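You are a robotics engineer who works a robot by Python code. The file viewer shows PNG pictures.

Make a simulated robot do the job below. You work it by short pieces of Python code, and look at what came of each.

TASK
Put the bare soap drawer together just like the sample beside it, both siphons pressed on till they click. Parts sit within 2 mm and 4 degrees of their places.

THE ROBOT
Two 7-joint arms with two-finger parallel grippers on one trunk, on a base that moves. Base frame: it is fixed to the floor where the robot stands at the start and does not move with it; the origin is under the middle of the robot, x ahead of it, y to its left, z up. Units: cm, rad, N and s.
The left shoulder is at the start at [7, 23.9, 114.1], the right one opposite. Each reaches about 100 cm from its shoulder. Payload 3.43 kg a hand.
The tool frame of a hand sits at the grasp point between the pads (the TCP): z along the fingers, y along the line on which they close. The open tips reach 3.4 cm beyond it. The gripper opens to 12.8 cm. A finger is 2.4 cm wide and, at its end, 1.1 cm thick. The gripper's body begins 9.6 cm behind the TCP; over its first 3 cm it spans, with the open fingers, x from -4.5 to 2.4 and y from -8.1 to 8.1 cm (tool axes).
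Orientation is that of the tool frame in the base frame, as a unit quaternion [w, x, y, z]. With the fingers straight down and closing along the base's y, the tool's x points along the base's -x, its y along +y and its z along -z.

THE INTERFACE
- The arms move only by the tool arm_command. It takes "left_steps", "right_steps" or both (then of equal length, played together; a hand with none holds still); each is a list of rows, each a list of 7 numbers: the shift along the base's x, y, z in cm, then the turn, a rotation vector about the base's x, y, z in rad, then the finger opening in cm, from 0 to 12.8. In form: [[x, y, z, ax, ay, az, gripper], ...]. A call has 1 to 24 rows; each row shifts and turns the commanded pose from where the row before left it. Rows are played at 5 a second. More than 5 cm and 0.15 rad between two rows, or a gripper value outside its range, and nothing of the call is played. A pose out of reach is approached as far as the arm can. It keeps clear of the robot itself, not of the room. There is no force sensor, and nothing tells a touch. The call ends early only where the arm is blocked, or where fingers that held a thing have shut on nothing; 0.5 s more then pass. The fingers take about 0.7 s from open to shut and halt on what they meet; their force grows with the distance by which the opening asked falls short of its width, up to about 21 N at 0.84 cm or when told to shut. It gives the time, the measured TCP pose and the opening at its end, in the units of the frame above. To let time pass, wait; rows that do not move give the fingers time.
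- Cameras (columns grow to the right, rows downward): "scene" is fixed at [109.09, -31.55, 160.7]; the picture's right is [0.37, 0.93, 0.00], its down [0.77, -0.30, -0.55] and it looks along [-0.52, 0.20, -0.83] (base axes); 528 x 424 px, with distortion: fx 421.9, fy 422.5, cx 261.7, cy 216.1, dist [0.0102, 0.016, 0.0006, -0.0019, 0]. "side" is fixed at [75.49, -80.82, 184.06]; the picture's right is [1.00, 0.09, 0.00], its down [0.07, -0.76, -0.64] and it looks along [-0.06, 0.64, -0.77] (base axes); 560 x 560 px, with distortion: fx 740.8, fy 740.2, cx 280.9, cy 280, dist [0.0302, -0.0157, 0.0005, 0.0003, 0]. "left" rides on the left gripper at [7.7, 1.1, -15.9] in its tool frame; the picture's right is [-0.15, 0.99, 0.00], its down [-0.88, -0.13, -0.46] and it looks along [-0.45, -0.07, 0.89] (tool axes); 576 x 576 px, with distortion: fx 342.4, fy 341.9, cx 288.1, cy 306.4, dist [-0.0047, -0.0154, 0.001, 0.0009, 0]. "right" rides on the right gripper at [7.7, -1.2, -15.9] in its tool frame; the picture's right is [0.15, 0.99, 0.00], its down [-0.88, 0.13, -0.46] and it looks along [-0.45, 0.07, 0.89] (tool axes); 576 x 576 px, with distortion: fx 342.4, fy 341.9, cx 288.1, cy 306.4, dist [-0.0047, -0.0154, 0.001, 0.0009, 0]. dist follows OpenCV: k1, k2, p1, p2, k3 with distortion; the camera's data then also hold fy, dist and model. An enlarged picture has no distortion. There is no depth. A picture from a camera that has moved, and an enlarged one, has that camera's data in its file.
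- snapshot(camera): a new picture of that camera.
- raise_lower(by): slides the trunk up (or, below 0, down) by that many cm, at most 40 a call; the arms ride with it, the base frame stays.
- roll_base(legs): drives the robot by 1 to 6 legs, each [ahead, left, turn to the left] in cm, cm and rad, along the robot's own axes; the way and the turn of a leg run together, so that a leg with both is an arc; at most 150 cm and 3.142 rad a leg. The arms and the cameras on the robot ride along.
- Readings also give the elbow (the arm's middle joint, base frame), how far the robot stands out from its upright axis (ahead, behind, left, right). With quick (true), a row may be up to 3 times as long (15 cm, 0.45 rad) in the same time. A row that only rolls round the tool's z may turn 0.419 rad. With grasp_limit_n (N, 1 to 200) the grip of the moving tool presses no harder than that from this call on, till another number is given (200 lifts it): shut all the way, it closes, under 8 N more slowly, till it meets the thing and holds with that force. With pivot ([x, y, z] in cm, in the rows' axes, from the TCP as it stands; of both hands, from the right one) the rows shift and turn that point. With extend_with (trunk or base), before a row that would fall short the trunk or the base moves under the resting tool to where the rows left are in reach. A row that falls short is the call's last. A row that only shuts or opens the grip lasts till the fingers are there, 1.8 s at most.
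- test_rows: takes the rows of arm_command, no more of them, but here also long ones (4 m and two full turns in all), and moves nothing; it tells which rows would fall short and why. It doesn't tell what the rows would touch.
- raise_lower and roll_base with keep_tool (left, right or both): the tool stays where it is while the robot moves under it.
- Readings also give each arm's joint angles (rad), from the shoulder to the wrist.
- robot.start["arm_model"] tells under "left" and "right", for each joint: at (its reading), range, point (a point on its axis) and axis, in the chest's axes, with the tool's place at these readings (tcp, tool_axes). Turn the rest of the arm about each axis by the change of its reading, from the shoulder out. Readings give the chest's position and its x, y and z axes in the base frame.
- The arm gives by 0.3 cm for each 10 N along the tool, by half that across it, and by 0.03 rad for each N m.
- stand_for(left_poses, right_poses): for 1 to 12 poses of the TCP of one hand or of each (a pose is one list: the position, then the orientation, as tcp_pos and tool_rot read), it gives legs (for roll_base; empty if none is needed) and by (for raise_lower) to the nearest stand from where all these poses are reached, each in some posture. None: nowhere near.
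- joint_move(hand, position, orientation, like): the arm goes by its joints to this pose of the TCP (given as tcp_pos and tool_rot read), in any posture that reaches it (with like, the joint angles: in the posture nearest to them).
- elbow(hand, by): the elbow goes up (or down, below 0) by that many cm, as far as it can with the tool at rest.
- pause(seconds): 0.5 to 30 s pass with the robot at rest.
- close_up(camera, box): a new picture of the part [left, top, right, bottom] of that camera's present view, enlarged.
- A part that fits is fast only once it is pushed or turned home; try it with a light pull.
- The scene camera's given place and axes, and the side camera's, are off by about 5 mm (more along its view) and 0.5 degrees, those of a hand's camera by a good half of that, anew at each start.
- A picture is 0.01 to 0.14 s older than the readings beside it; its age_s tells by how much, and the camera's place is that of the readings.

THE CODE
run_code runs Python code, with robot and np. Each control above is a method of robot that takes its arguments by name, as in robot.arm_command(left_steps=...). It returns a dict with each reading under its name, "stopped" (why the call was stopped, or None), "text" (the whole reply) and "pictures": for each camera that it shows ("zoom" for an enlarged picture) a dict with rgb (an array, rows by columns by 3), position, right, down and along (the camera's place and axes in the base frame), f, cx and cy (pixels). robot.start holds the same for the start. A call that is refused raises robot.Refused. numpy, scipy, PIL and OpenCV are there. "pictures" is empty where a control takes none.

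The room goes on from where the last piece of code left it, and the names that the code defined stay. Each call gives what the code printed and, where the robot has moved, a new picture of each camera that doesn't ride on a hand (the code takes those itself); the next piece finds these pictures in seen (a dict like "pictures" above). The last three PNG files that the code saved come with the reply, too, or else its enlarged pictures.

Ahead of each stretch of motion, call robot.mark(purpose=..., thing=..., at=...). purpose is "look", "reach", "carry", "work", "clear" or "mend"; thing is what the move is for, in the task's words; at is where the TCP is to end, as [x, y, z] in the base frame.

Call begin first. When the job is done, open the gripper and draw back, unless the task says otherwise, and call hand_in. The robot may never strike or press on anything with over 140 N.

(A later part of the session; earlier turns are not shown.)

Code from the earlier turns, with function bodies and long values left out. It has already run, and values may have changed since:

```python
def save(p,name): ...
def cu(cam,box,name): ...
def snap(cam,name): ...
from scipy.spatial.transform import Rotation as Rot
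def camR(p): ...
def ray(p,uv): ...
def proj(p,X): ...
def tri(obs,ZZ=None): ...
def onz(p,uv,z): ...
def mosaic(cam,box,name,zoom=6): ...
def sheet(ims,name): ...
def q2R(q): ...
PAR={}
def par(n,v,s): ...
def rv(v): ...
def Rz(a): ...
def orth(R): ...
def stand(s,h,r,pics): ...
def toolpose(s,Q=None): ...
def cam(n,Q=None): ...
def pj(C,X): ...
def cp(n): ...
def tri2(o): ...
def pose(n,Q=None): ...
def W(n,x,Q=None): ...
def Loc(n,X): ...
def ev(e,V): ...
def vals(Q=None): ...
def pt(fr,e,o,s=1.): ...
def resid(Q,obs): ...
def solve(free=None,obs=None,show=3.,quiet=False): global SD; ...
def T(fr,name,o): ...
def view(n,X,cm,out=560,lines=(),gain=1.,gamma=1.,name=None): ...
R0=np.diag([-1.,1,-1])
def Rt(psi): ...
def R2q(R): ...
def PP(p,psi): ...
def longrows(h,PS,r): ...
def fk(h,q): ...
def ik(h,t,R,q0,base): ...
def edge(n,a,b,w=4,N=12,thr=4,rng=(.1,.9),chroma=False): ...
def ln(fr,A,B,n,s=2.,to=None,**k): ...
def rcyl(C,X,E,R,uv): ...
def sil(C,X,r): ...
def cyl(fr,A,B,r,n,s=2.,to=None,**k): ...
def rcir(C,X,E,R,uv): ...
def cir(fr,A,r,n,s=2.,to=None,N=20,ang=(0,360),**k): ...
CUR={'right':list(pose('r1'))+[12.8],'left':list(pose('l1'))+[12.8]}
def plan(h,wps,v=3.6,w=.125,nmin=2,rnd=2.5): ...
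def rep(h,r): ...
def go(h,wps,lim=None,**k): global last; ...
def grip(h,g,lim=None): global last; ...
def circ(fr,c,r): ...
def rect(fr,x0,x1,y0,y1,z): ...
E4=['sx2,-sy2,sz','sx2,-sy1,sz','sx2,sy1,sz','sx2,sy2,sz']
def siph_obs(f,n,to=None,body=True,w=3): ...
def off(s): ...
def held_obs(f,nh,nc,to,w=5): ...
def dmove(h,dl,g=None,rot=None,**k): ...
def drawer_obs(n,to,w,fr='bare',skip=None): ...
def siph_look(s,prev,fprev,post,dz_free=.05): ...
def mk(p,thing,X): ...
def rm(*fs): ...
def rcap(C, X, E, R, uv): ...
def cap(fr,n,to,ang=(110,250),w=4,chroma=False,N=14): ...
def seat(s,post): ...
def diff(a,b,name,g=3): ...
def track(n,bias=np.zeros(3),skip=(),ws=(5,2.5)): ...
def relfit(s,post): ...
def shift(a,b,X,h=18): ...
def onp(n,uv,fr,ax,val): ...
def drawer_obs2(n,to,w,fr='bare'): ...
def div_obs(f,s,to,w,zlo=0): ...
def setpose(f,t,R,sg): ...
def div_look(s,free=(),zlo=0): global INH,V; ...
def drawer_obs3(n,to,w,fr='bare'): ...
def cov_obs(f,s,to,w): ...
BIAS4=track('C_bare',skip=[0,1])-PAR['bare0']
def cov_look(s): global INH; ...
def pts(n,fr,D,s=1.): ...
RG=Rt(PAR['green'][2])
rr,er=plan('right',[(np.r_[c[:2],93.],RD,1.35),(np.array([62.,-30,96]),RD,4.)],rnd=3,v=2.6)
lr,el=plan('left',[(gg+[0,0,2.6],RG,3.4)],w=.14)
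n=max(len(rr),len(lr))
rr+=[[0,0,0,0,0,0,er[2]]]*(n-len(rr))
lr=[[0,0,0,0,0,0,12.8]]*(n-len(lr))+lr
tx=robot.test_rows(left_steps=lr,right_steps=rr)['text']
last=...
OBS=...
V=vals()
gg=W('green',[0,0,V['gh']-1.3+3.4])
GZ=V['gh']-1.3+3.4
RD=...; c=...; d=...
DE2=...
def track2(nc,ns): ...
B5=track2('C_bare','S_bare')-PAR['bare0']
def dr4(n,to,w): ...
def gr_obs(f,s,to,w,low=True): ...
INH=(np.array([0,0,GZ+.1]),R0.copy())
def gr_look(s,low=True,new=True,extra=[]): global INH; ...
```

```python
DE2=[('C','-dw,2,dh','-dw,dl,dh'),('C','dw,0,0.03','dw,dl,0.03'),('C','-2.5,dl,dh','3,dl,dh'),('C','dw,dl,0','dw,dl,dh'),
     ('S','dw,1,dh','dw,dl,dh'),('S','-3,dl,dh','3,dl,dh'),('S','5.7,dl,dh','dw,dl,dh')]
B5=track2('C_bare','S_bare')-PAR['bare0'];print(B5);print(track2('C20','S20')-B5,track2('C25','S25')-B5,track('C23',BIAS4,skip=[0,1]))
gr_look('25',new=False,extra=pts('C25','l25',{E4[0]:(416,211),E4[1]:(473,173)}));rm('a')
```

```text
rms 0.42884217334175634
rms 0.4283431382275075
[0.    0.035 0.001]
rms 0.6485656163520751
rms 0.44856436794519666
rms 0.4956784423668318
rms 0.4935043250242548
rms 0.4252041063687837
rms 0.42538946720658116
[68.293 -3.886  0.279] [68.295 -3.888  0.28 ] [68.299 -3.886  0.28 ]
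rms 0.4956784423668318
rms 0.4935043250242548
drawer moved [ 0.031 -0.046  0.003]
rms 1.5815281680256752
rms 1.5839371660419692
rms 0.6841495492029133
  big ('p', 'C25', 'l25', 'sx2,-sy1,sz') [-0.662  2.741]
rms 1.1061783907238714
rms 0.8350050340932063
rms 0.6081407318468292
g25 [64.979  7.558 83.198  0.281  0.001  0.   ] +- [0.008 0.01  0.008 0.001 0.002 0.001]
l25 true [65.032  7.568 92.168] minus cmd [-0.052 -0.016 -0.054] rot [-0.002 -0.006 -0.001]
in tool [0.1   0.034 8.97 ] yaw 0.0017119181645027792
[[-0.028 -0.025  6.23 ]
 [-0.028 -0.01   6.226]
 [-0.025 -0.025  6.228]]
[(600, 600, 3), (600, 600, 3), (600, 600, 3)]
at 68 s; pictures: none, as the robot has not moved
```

```python
dmove('left',[.03,.06,-.6],v=.6)
gr_look('26')
e=Loc('bare',W('g26',[0,0,0]))-[0,V['gy']+.035,0]
if abs(e[0])<.12 and abs(e[1])<.06:
    dmove('left',[-e[0],-e[1],-(e[2]-4.5)],v=.4)
    gr_look('27',low=False)
```

```text
3 rows stopped None | t 68.6 | tcp [65.11, 7.52, 91.67] err [ 0.013 -0.131  0.048] rot err [ 0.002 -0.002  0.001] | open 1.73 | q [1.578, 0.101, -1.543, 1.792, -1.564, 1.595, -1.443] | chest [15.26, 2.8, 114.0]
l26 tcp by cam [65.091  7.679 91.54 ] reading [65.11  7.52 91.67] drot [-0.    -0.002  0.004]
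rms 0.49425233160726545
rms 0.4915202962857916
drawer moved [ 0.    -0.001 -0.   ]
rms 1.3908581131419913
rms 0.3450441678431082
rms 0.3450251506633285
rms 1.7748068962253158
rms 1.2420585097574806
rms 0.7671999736645994
  big ('l', 'S26', 'g26', '(-gw,gt,gh),(-gw,-gt,gh)') [1.642 1.901 2.108 2.265]
g26 [65.171  7.352 82.668  0.281 -0.039 -0.002] +- [0.009 0.012 0.009 0.001 0.002 0.001]
l26 true [65.114  7.602 91.52 ] minus cmd [ 0.017 -0.048 -0.102] rot [-0.001 -0.006  0.   ]
in tool [ 0.062 -0.231  8.853] yaw 0.0011799356759716328
[[ 0.1   -0.273  5.688]
 [ 0.1   -0.262  5.708]
 [ 0.084  0.003  5.693]]
[(600, 600, 3), (600, 600, 3), (600, 600, 3)]
at 69 s; pictures: scene, side, a.png
```

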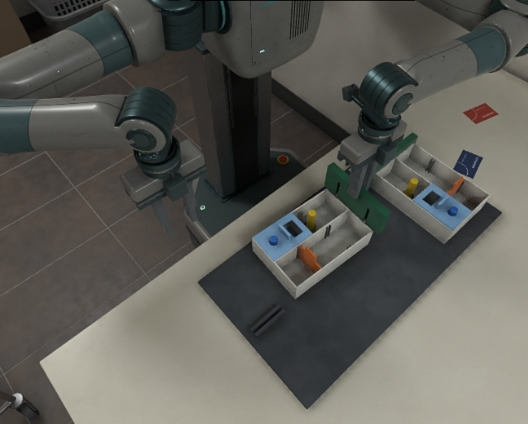

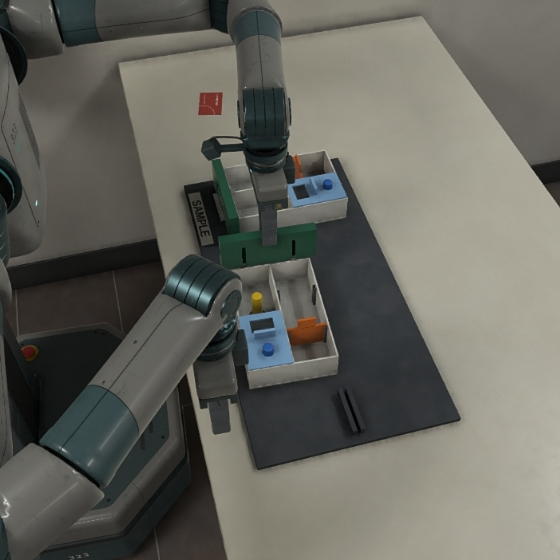

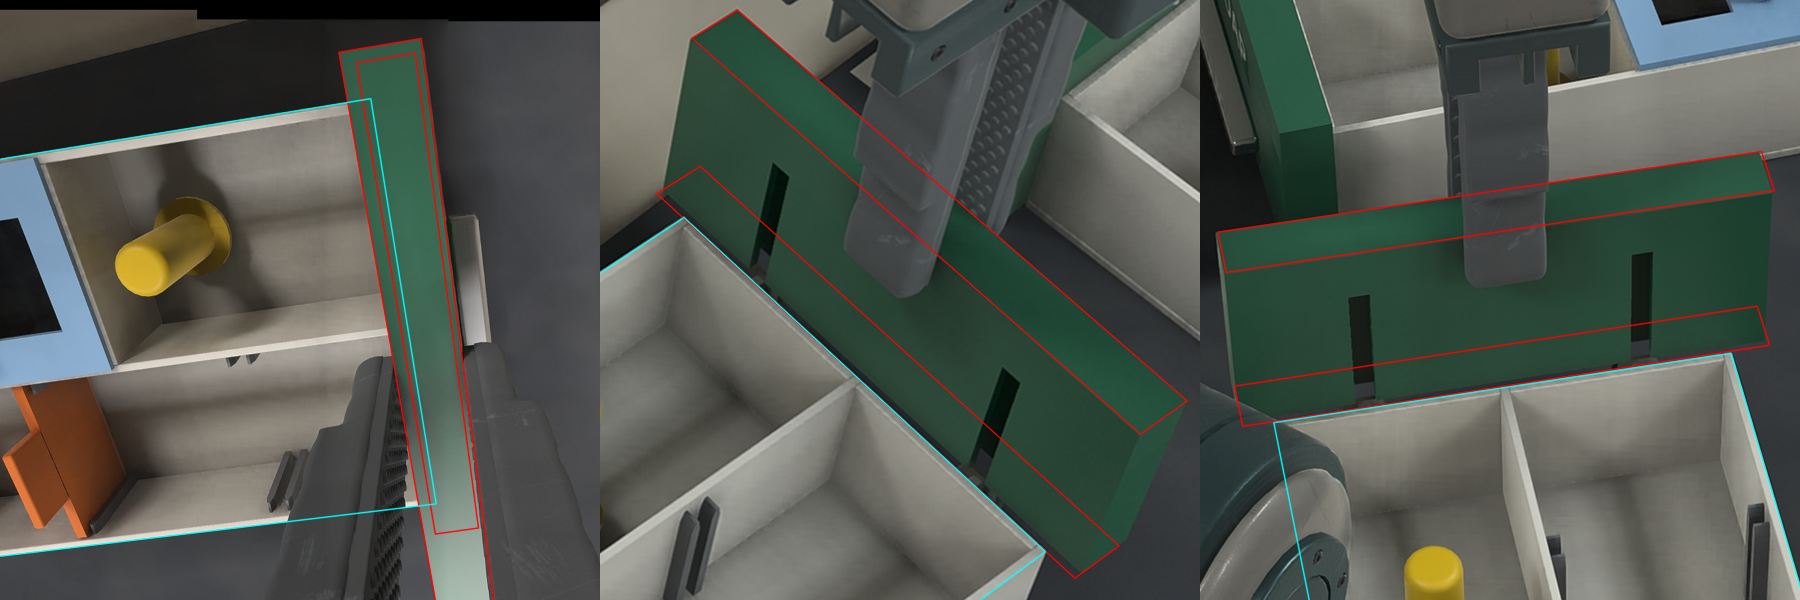

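```python
INH0=(Loc('l25',pose('g25')[0]),pose('l25')[1].T@pose('g25')[1])
def gr_obs(f,s,to,w,low=True):
    h,c,sd='L'+s,'C'+s,'S'+s;w=min(w,5)
    for a,b in[('-gw,-gt,gh','-gw,gt,gh'),('-gw,-gt,gh','-2.5,-gt,gh'),('3.5,-gt,gh','7,-gt,gh')]:ln(f,a,b,h,to=to,w=w,s=1.5)
    for a,b in[('-gw,-gt,gh','-gw,gt,gh'),('-gw,gt,gh','-6,gt,gh'),('3,gt,gh','gw,gt,gh'),('gw,gt,0','gw,gt,gh'),('gw,-gt,0','gw,gt,0')]+([('-gw,-gt,1','-gw,-gt,gh')] if low else []):ln(f,a,b,c,to=to,w=w,s=1.,thr=2.5,N=10)
    for a,b in[('-gw,gt,gh','-gw,-gt,gh'),('-4,gt,gh','-1.8,gt,gh'),('2,gt,gh','gw,gt,gh'),('gw,-gt,0','gw,-gt,gh'),('gw,gt,gh','gw,-gt,gh')]:ln(f,a,b,sd,to=to,w=w,s=1.,thr=2.5,N=10)
    ln(f,'7.9,-gt,0','gw,-gt,0',sd,to=to,w=w,s=1.,thr=2.5,N=4);ln(f,'7.9,-gt,0','gw,-gt,0',c,to=to,w=w,s=1.,thr=2.5,N=4)
for s in('25','26'):
    INH=INH0;gr_look(s,new=False)
```

```text
rms 0.49622056634959405
rms 0.4935683096086676
drawer moved [-0.     0.001  0.   ]
rms 1.6220458696578242
rms 1.6281954194498678
rms 0.4234042287485623
rms 0.9657807747336518
rms 0.8954784301828749
rms 0.44037370737399495
g25 [64.962  7.567 83.207  0.281  0.006 -0.002] +- [0.01  0.016 0.009 0.001 0.003 0.001]
l25 true [65.05   7.541 92.125] minus cmd [-0.047 -0.11   0.503] rot [-0.002 -0.006 -0.001]
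in tool [0.121 0.079 8.917] yaw 0.0013132236756532856
[[-0.041 -0.01   6.227]
 [-0.041  0.002  6.248]
 [-0.057 -0.044  6.237]]
[(600, 600, 3), (600, 600, 3), (600, 600, 3)]
rms 0.49433648234064836
rms 0.4915250746933768
drawer moved [ 0.    -0.001 -0.   ]
rms 0.8845085364326744
rms 0.34478720371170224
rms 0.3449713581697148
rms 1.016956308676606
rms 0.8843360391001495
rms 0.7324491584078566
  big ('l', 'L26', 'g26', '(-gw,-gt,gh),(-gw,gt,gh)') [1.562 1.579 1.553 1.599]
g26 [65.033  7.655 82.615  0.282  0.008  0.001] +- [0.01  0.016 0.008 0.001 0.003 0.001]
l26 true [65.114  7.602 91.52 ] minus cmd [ 0.017 -0.048 -0.102] rot [-0.001 -0.006  0.   ]
in tool [0.111 0.098 8.905] yaw 0.0026993803266597838
[[0.051 0.05  5.648]
 [0.051 0.074 5.642]
 [0.055 0.003 5.645]]
[(600, 600, 3), (600, 600, 3), (600, 600, 3)]
at 69 s; pictures: a.png
```

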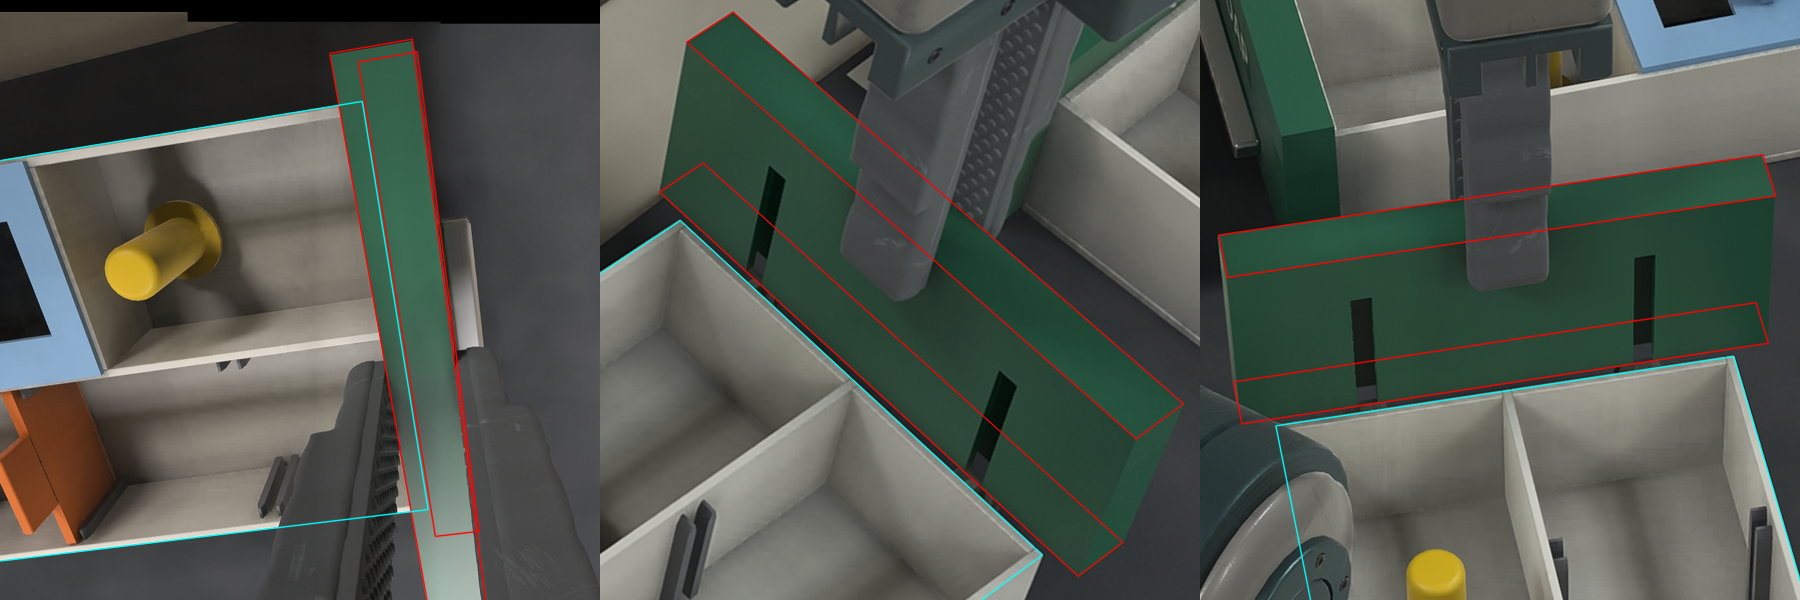

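```python
dmove('left',[-.04,-.025,-1.3],v=.4)
INH=INH0;gr_look('27')
```

```text
6 rows stopped None | t 70.1 | tcp [64.95, 7.67, 90.37] err [-0.115  0.054  0.048] rot err [ 0.001 -0.004  0.001] | open 1.73 | q [1.56, 0.101, -1.557, 1.794, -1.585, 1.583, -1.442] | chest [15.26, 2.8, 114.0]
l27 tcp by cam [64.892  7.514 90.318] reading [64.95  7.67 90.37] drot [-0.001  0.002  0.002]
rms 0.5039258627505064
rms 0.502057203353118
drawer moved [-0.005  0.007  0.001]
rms 2.0967128633759864
rms 0.42028659333907453
rms 0.4225842150056364
rms 1.1265070043601295
rms 1.1372444475489303
rms 0.5643998641252475
g27 [64.966  7.567 81.345  0.28   0.005 -0.002] +- [0.01  0.016 0.009 0.001 0.003 0.001]
l27 true [65.051  7.536 90.181] minus cmd [-0.014 -0.08  -0.141] rot [-0.003 -0.007 -0.   ]
in tool [0.123 0.092 8.836] yaw -0.0005351420698341269
[[-0.024 -0.01   4.366]
 [-0.024 -0.015  4.384]
 [-0.039 -0.048  4.375]]
[(600, 600, 3), (600, 600, 3), (600, 600, 3)]
at 70 s; pictures: scene, side, a.png
```

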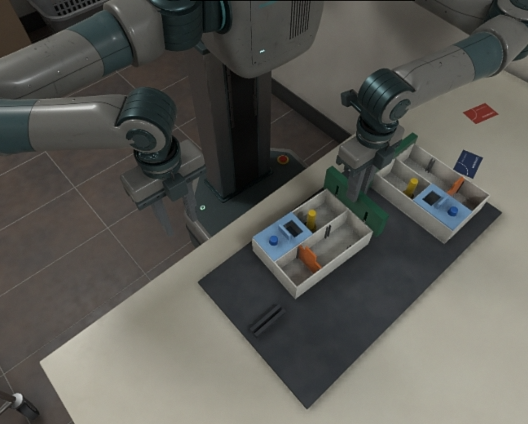

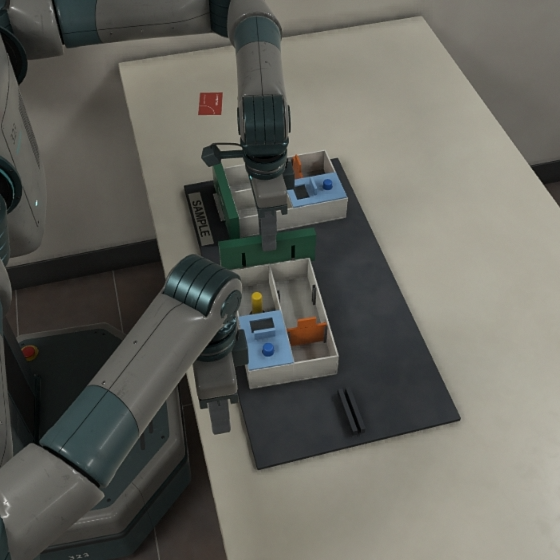

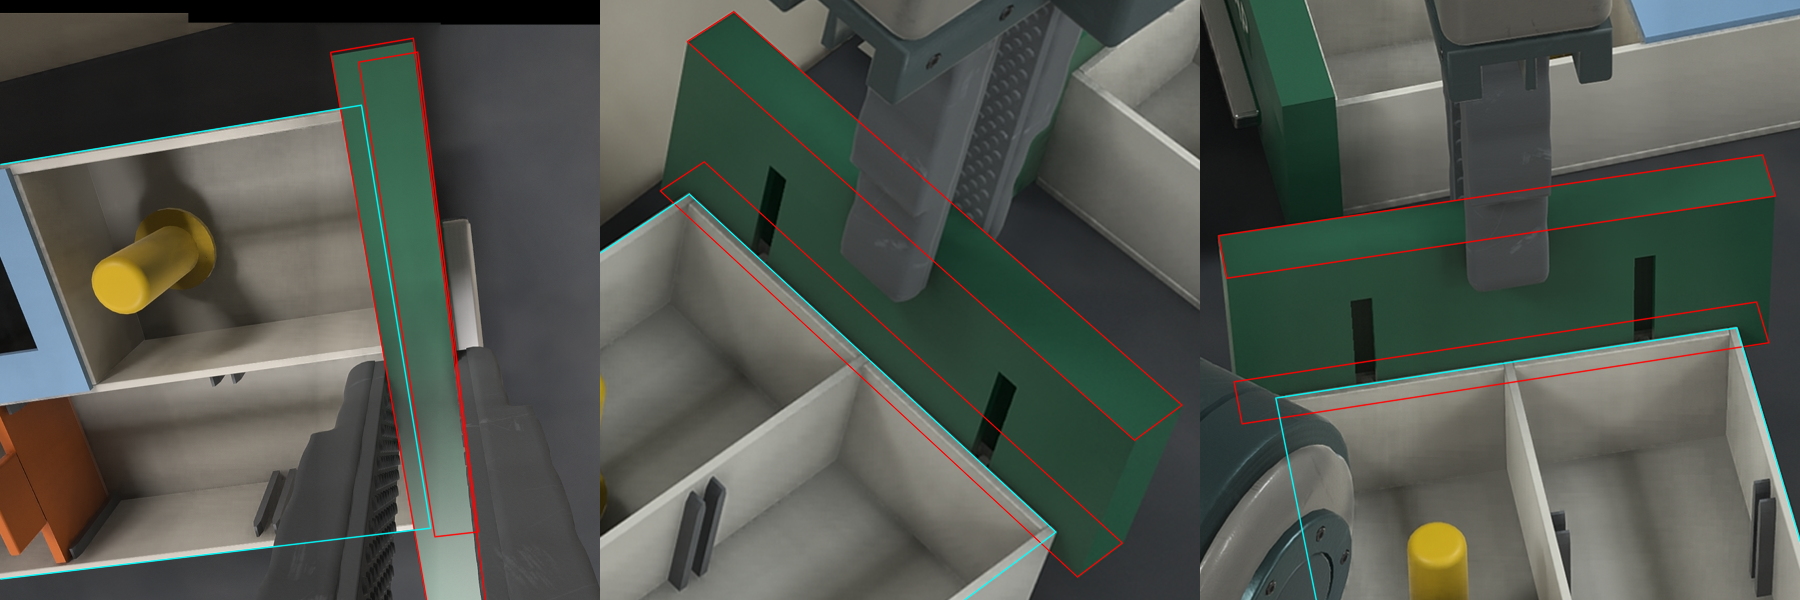

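```python
dmove('left',[.03,.03,-4.45],v=.9)
INH=INH0;gr_look('28',low=False)
```

```text
8 rows stopped None | t 71.8 | tcp [64.98, 7.6, 86.04] err [-0.106 -0.053  0.168] rot err [-0.004 -0.001  0.001] | open 1.73 | q [1.501, 0.103, -1.604, 1.787, -1.651, 1.541, -1.449] | chest [15.23, 2.78, 114.02]
l28 tcp by cam [64.952  7.702 86.171] reading [64.98  7.6  86.04] drot [ 0.002 -0.001  0.002]
rms 0.8872155928706327
rms 0.5263173690260319
drawer moved [-0.007  0.009  0.   ]
rms 2.5578919611523507
rms 0.43350811500616665
rms 0.43529921013100026
rms 0.9632401812808965
rms 0.9548484746164959
rms 0.5466228763750041
g28 [64.959  7.589 77.132  0.28   0.004 -0.002] +- [0.011 0.023 0.009 0.001 0.004 0.001]
l28 true [65.055  7.575 86.019] minus cmd [-0.031 -0.077  0.147] rot [-0.004 -0.004  0.   ]
in tool [0.117 0.085 8.886] yaw -0.0004723688021859296
[[-0.018  0.003  0.155]
 [-0.018 -0.001  0.17 ]
 [-0.03  -0.027  0.163]]
[(600, 600, 3), (600, 600, 3), (600, 600, 3)]
at 72 s; pictures: scene, side, a.png
```

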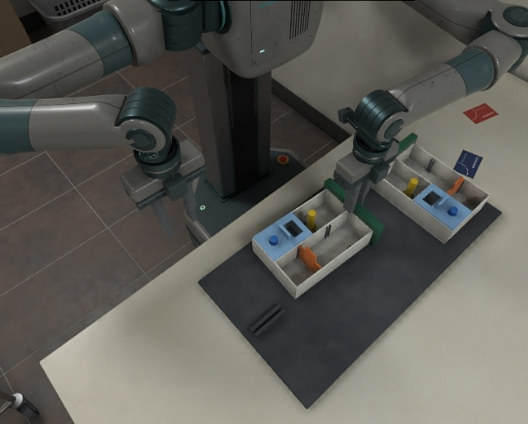

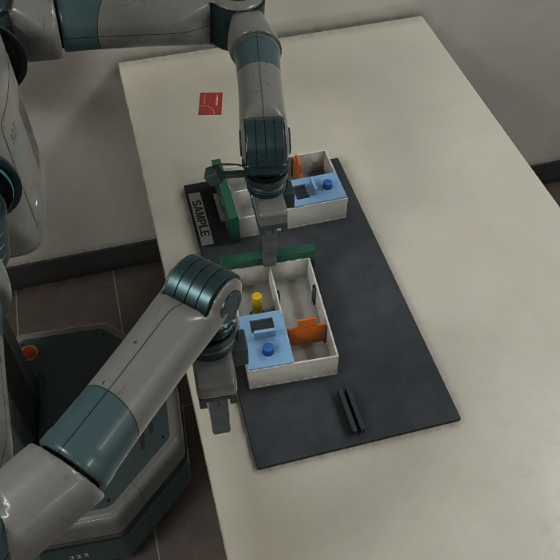

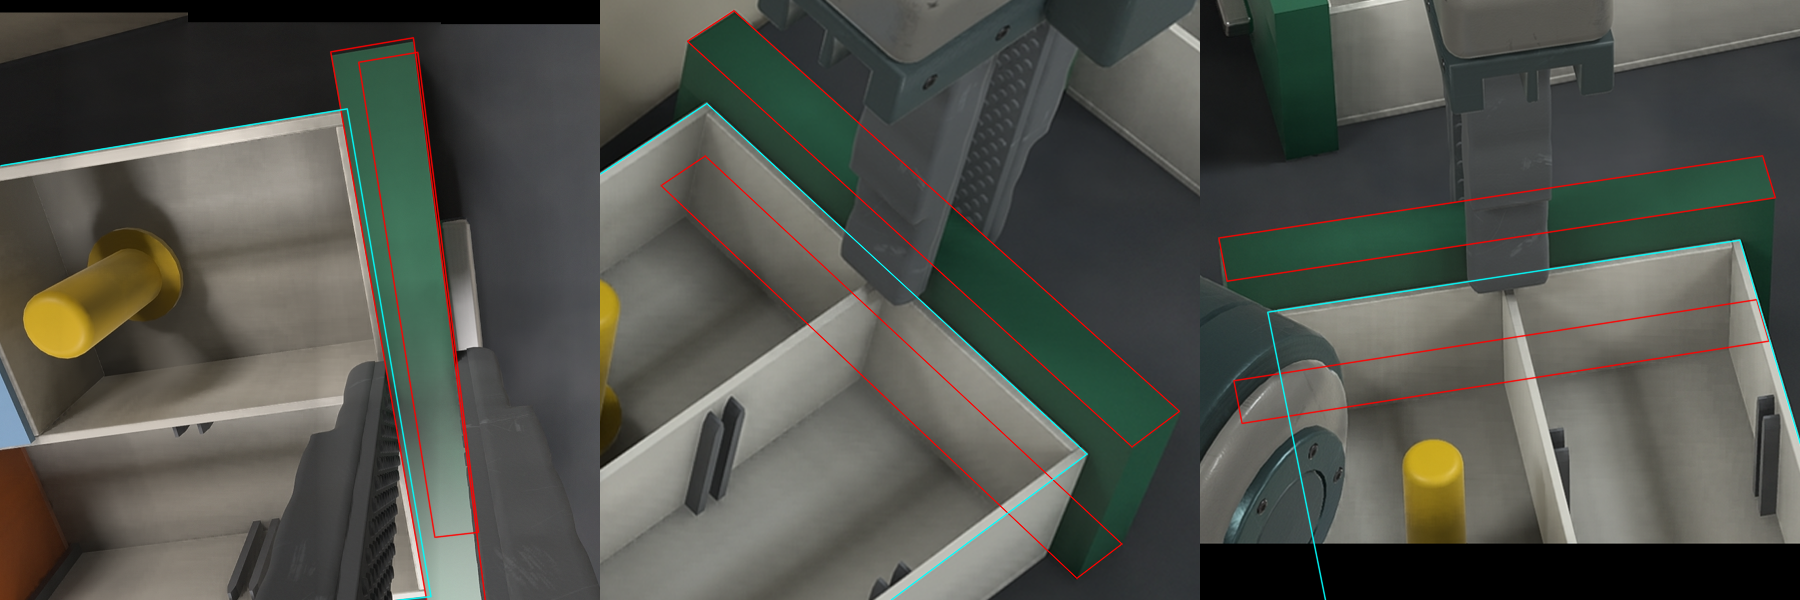

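```python
def fitpart(f,t,R,E,fr,org,ws=(4,2.5)):
    setpose(f,t,R,[.5,.5,.5,.03,.01,.03])
    for w in ws:
        ob=[]
        for ns,a,b in E:
            for n in ns:ln(f,a,b,n,to=ob,w=w,s=1.,thr=2.5,N=10)
        solve([f],ob,quiet=True,show=1.5 if w<3 else 99)
    print('>>',f,Loc(fr,W(f,org)),'turn deg',np.degrees(Rot.from_matrix(pose(fr)[1].T@pose(f)[1]).as_rotvec()))
A=['S_samp','C_samp'];A2=A+['L1']
E=[(A2,'gw,gt,gh','gw,-gt,gh'),(['S_samp','C_samp'],'6,gt,gh','gw,gt,gh'),(['L1'],'-gw,gt,gh','-gw,-gt,gh'),(A,'-gw,gt,0','-gw,-gt,0'),(['S_samp'],'-7,-gt,gh','gw,-gt,gh')]
fitpart('fs',W('samp',[0,V['gy'],.1]),pose('samp')[1],E,'samp',[0,0,V['gh']])
fitpart('fl',W('green',[0,0,0]),pose('green')[1],E,'green',[0,0,V['gh']])
print('mine',Loc('bare',W('g28',[0,0,V['gh']])))
mosaic('scene',[245,170,392,305],'Cz');mosaic('side',[215,235,355,395],'Sz')
```

```text
rms 0.6089726721109435
rms 0.5308567918101451
>> fs [-0.044 11.935  7.003] turn deg [-0.102 -0.603  0.121]
rms 0.31704355771546083
rms 0.3148223286284349
>> fl [-0.02   0.002  6.948] turn deg [-0.051 -0.255  0.074]
mine [-0.03  11.907  7.115]
at 72 s; pictures: Cz.png, Sz.png
```

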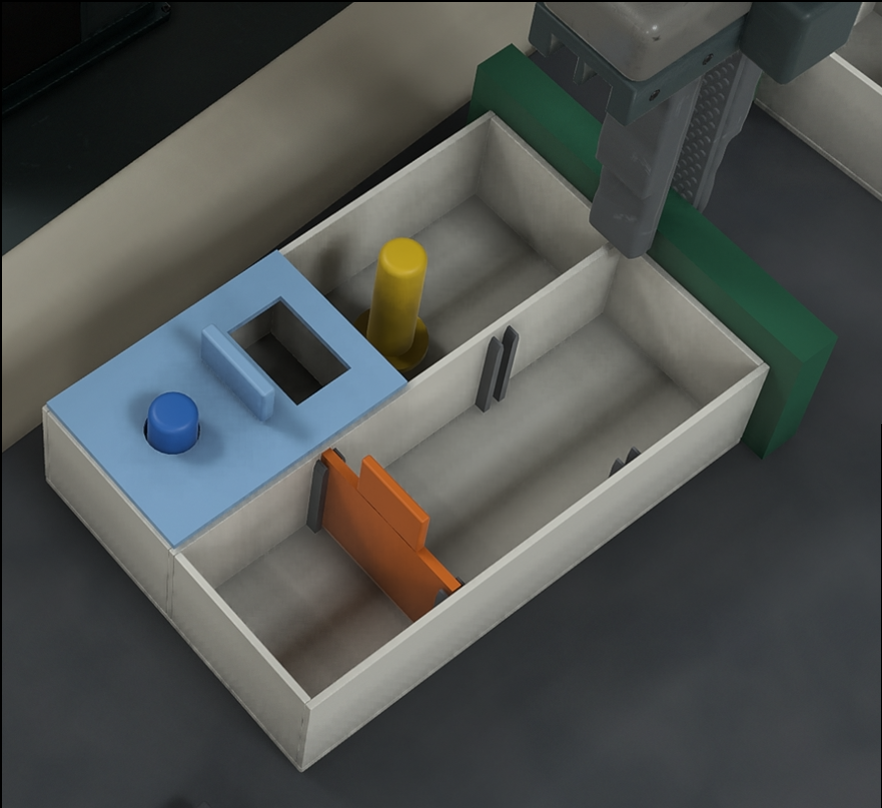

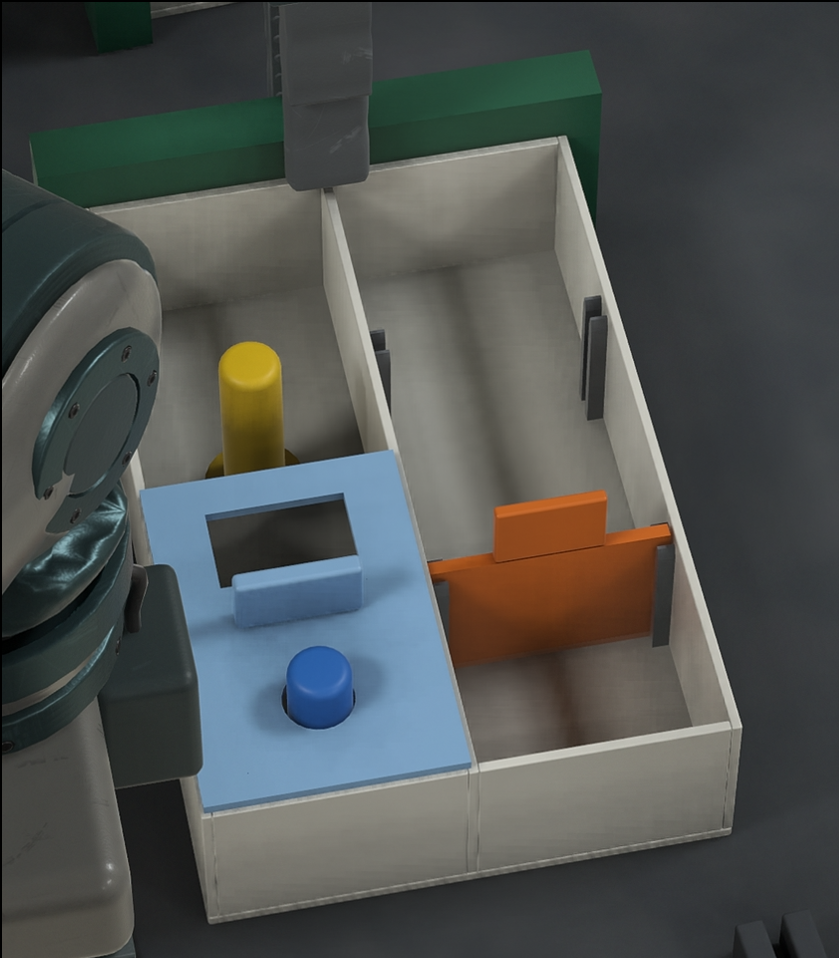

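```python
c=CUR['left'][0];end=c+[-4,7,14]
mk('clear','green front',end)
grip('left',3.2)
go('left',[(c+[0,0,5],RD,3.6),(end,RD,4.5)],rnd=2.5)
mosaic('scene',[245,170,392,305],'Cf');mosaic('side',[215,235,355,395],'Sf');mosaic('side',[180,140,355,255],'Sf2');mosaic('scene',[342,115,505,250],'Cf2')
mosaic('left',[0,130,576,400],'Lf',zoom=2.5);stand('lf','left',last,['Lf']);rm('Sf2','Cf2')
print('sample shift px',[shift('S_samp','Sf2',W('samp',X)) for X in([7.5,-11,5.4],[-7.5,-11,5.4],[8.6,11.04,7])])
```

```text
stopped None | t 72.4 | tcp [65.02, 7.74, 85.91] err [-0.066  0.087  0.038] rot err [-0.004 -0.001  0.001] | open 3.25 | q [1.499, 0.106, -1.606, 1.791, -1.653, 1.539, -1.449] | chest [15.26, 2.82, 114.0]
8 rows stopped None | t 74.6 | tcp [60.96, 14.61, 99.94] err [-0.126 -0.043  0.068] rot err [-0.003 -0.005  0.001] | open 4.44 | q [1.684, 0.279, -1.429, 1.979, -1.408, 1.681, -1.419] | chest [15.23, 2.84, 114.01]
lf tcp by cam [60.906 14.737 99.939] reading [60.96 14.61 99.94] drot [0.003 0.002 0.001]
sample shift px [array([-0.144,  0.112]), array([-0.059, -0.052]), array([ 0.251, -0.411])]
at 75 s; pictures: scene, side, Cf.png, Sf.png, Lf.png
```

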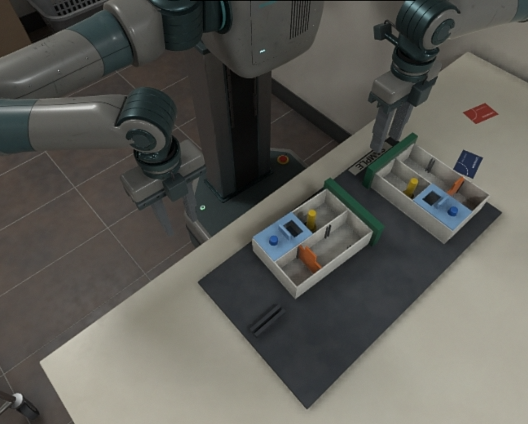

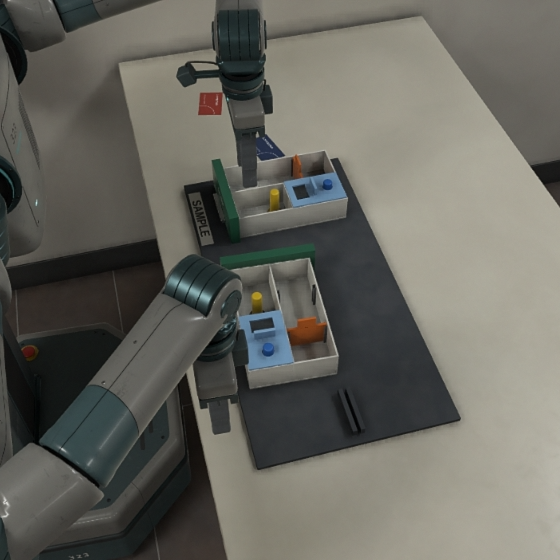

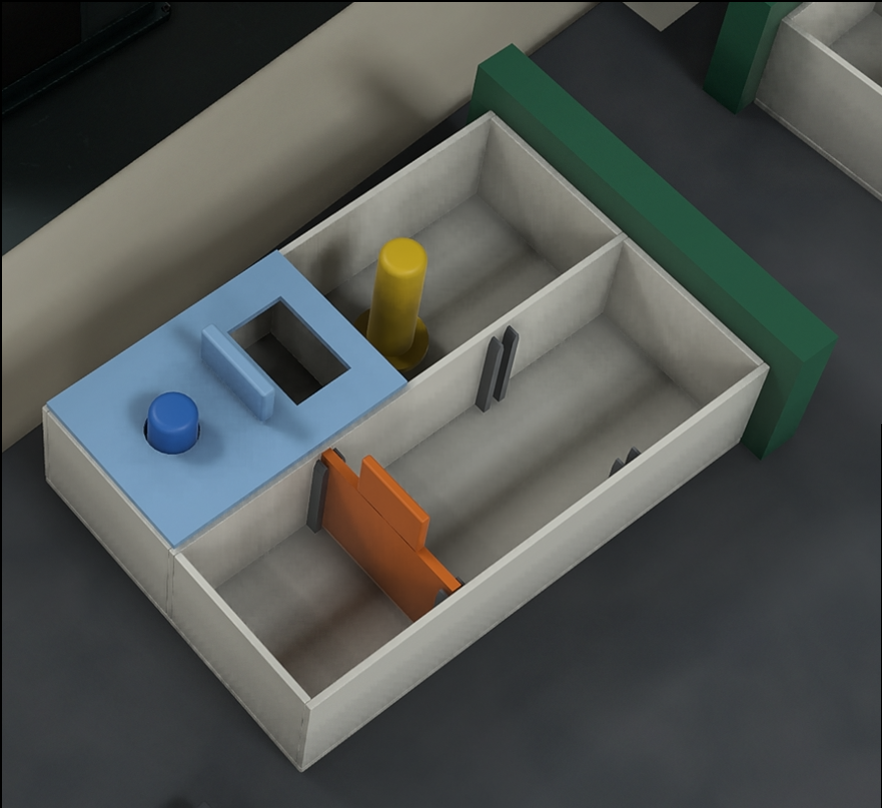

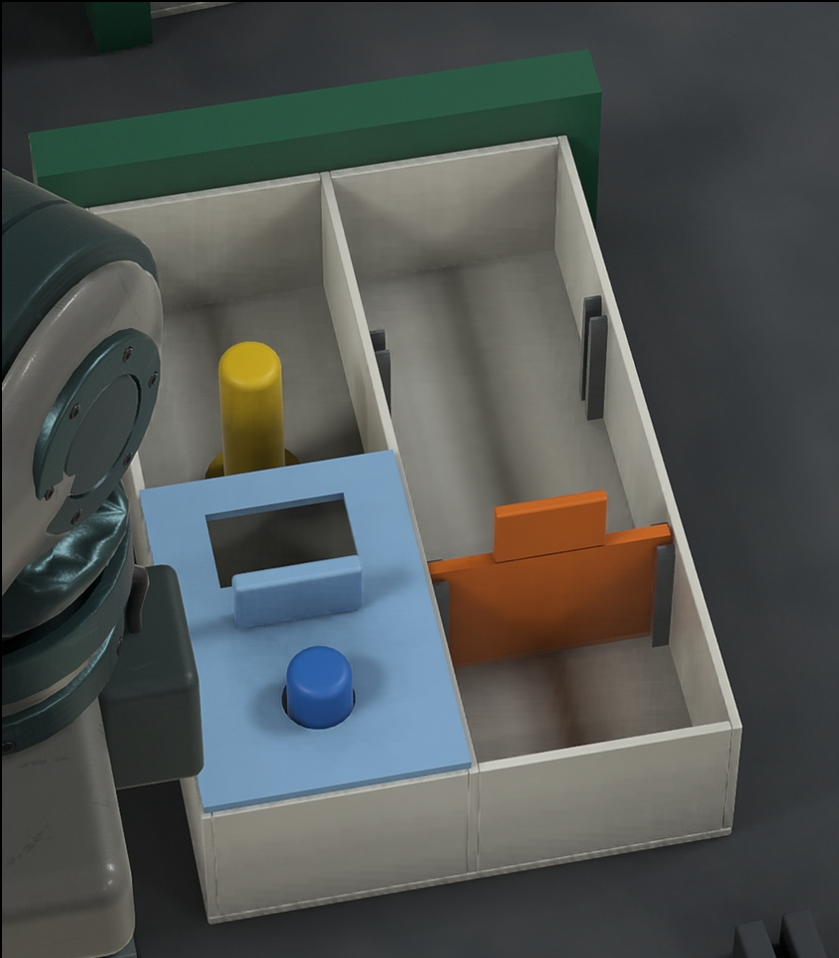

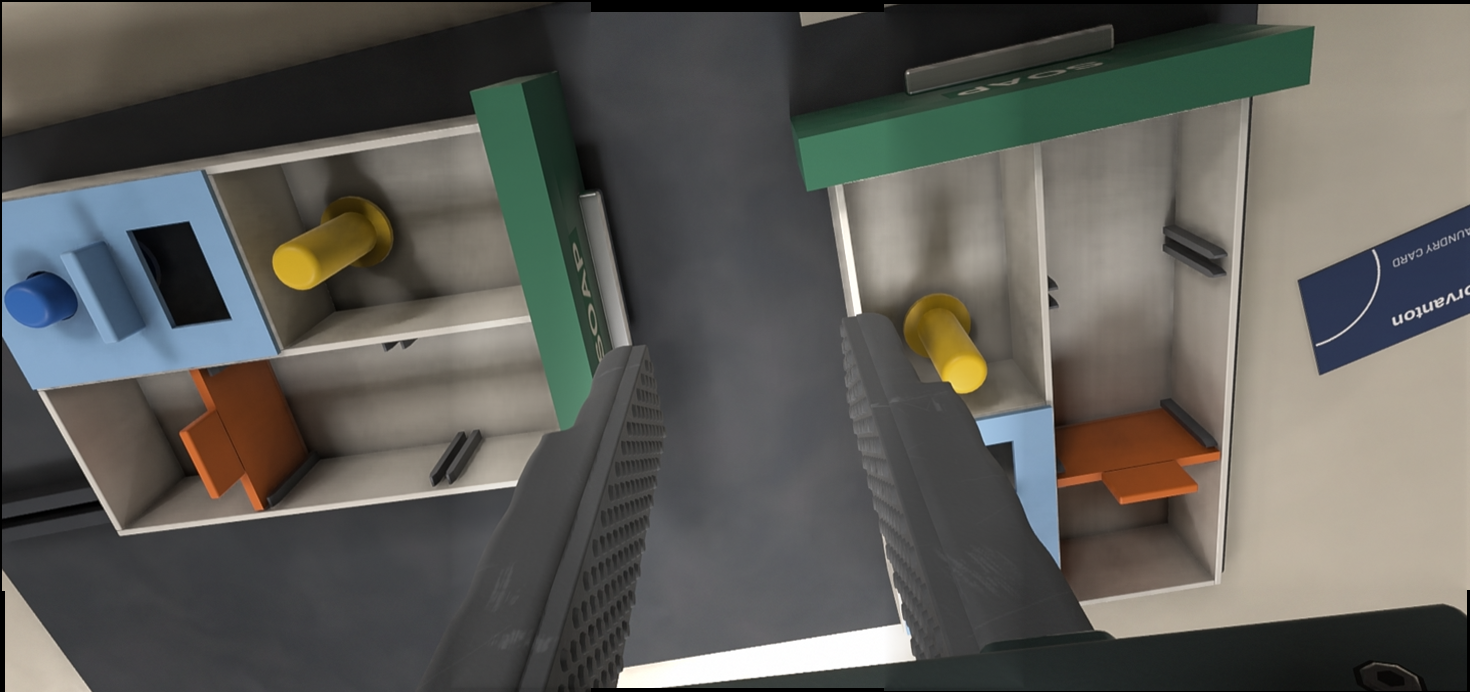

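```python
PAR['bare']=track2('Cf','Sf')-B5;print('drawer moved in all',PAR['bare']-PAR['bare0'])
for post,s in(('pf','sy'),('pb','sb')):
    par('yy',list(W('bare',[V['px'],V[post],1.25]))+[0],[.2,.2,1,.001]);ob=[];cap('yy','Cf',ob);cap('yy','Sf',ob);solve(['yy'],ob,quiet=True);a=Loc('bare',PAR['yy'][:3])
    par('yy',list(W('samp',[V['px'],V[post],1.25]))+[0],[.2,.2,1,.001]);ob=[];cap('yy','Cf2',ob);cap('yy','Sf2',ob);solve(['yy'],ob,quiet=True);print(post,a,'sample',Loc('samp',PAR['yy'][:3]))
for nm,o1,o2 in[('cover FR',{'Cf':(409,380),'Sf':(393,450)},{'S_samp':(622,249),'C_samp':(541,408)}),('cover BR',{'Cf':(175,540),'Sf':(471,762)},{'S_samp':(933,192),'C_samp':(781,580)}),
 ('cover BL',{'Cf':(47,404),'Sf':(204,805)},{'S_samp':(1001,340),'C_samp':(667,689)}),('cover FL',{'Cf':(277,250),'Sf':(140,491)},{'S_samp':(680,400),'C_samp':(425,510)}),
 ('tab R',{'Cf':(426,519),'Sf':(605,496)},{'S_samp':(696,87),'C_samp':(724,369)}),('tab L',{'Cf':(366,458),'Sf':(496,512)},{'S_samp':(721,149),'C_samp':(676,411)}),
 ('front 1',{'Cf':(838,336),'Sf':(589,50)},{'S_samp':(189,120),'C_samp':(423,102)}),('front 2',{'Cf':(802,363),'Sf':(602,92)},{'S_samp':(241,111),'C_samp':(457,125)}),('front 3',{'Cf':(512,44),'Sf':(29,133)},{'S_samp':(296,473),'C_samp':(155,309)})]:
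    a=Loc('bare',tri2(o1)[0]);b=Loc('samp',tri2(o2)[0]);print(nm,a,'diff mm',np.round(10*(a-b),1))
```

```text
rms 0.4657392138836457
rms 0.4655471279533681
drawer moved in all [-0.077 -0.053 -0.001]
rms 0.31129704756293736
rms 0.20884000857452067
pf [-3.673  2.86   1.234] sample [-3.698  2.851  1.25 ]
rms 0.14274944332342915
rms 0.22559318758856683
pb [-3.681 -7.99   1.219] sample [-3.708 -7.985  1.255]
cover FR [-0.055  0.09   5.657] diff mm [ 0.4  0.9 -1.5]
cover BR [ -0.087 -10.786   5.784] diff mm [-0.4  0.6  0.6]
cover BL [ -7.347 -10.828   5.725] diff mm [0.1 0.2 0.1]
cover FL [-7.383 -0.002  5.708] diff mm [-0.3  0.2  0.2]
tab R [ 5.178 -3.999  7.42 ] diff mm [-0.  -0.1 -1.4]
tab L [ 2.091 -4.013  7.453] diff mm [ 0.6 -0.5 -0.8]
front 1 [ 8.578 12.88   7.016] diff mm [ 0.3  0.6 -0.7]
front 2 [ 8.577 11.026  7.074] diff mm [ 0.8 -0.1 -0.4]
front 3 [-8.606 12.91   6.981] diff mm [-0.9  0.8  0.1]
at 75 s; pictures: none, as the robot has not moved
```

Request:
hand_in()

```text
Handed in.
```

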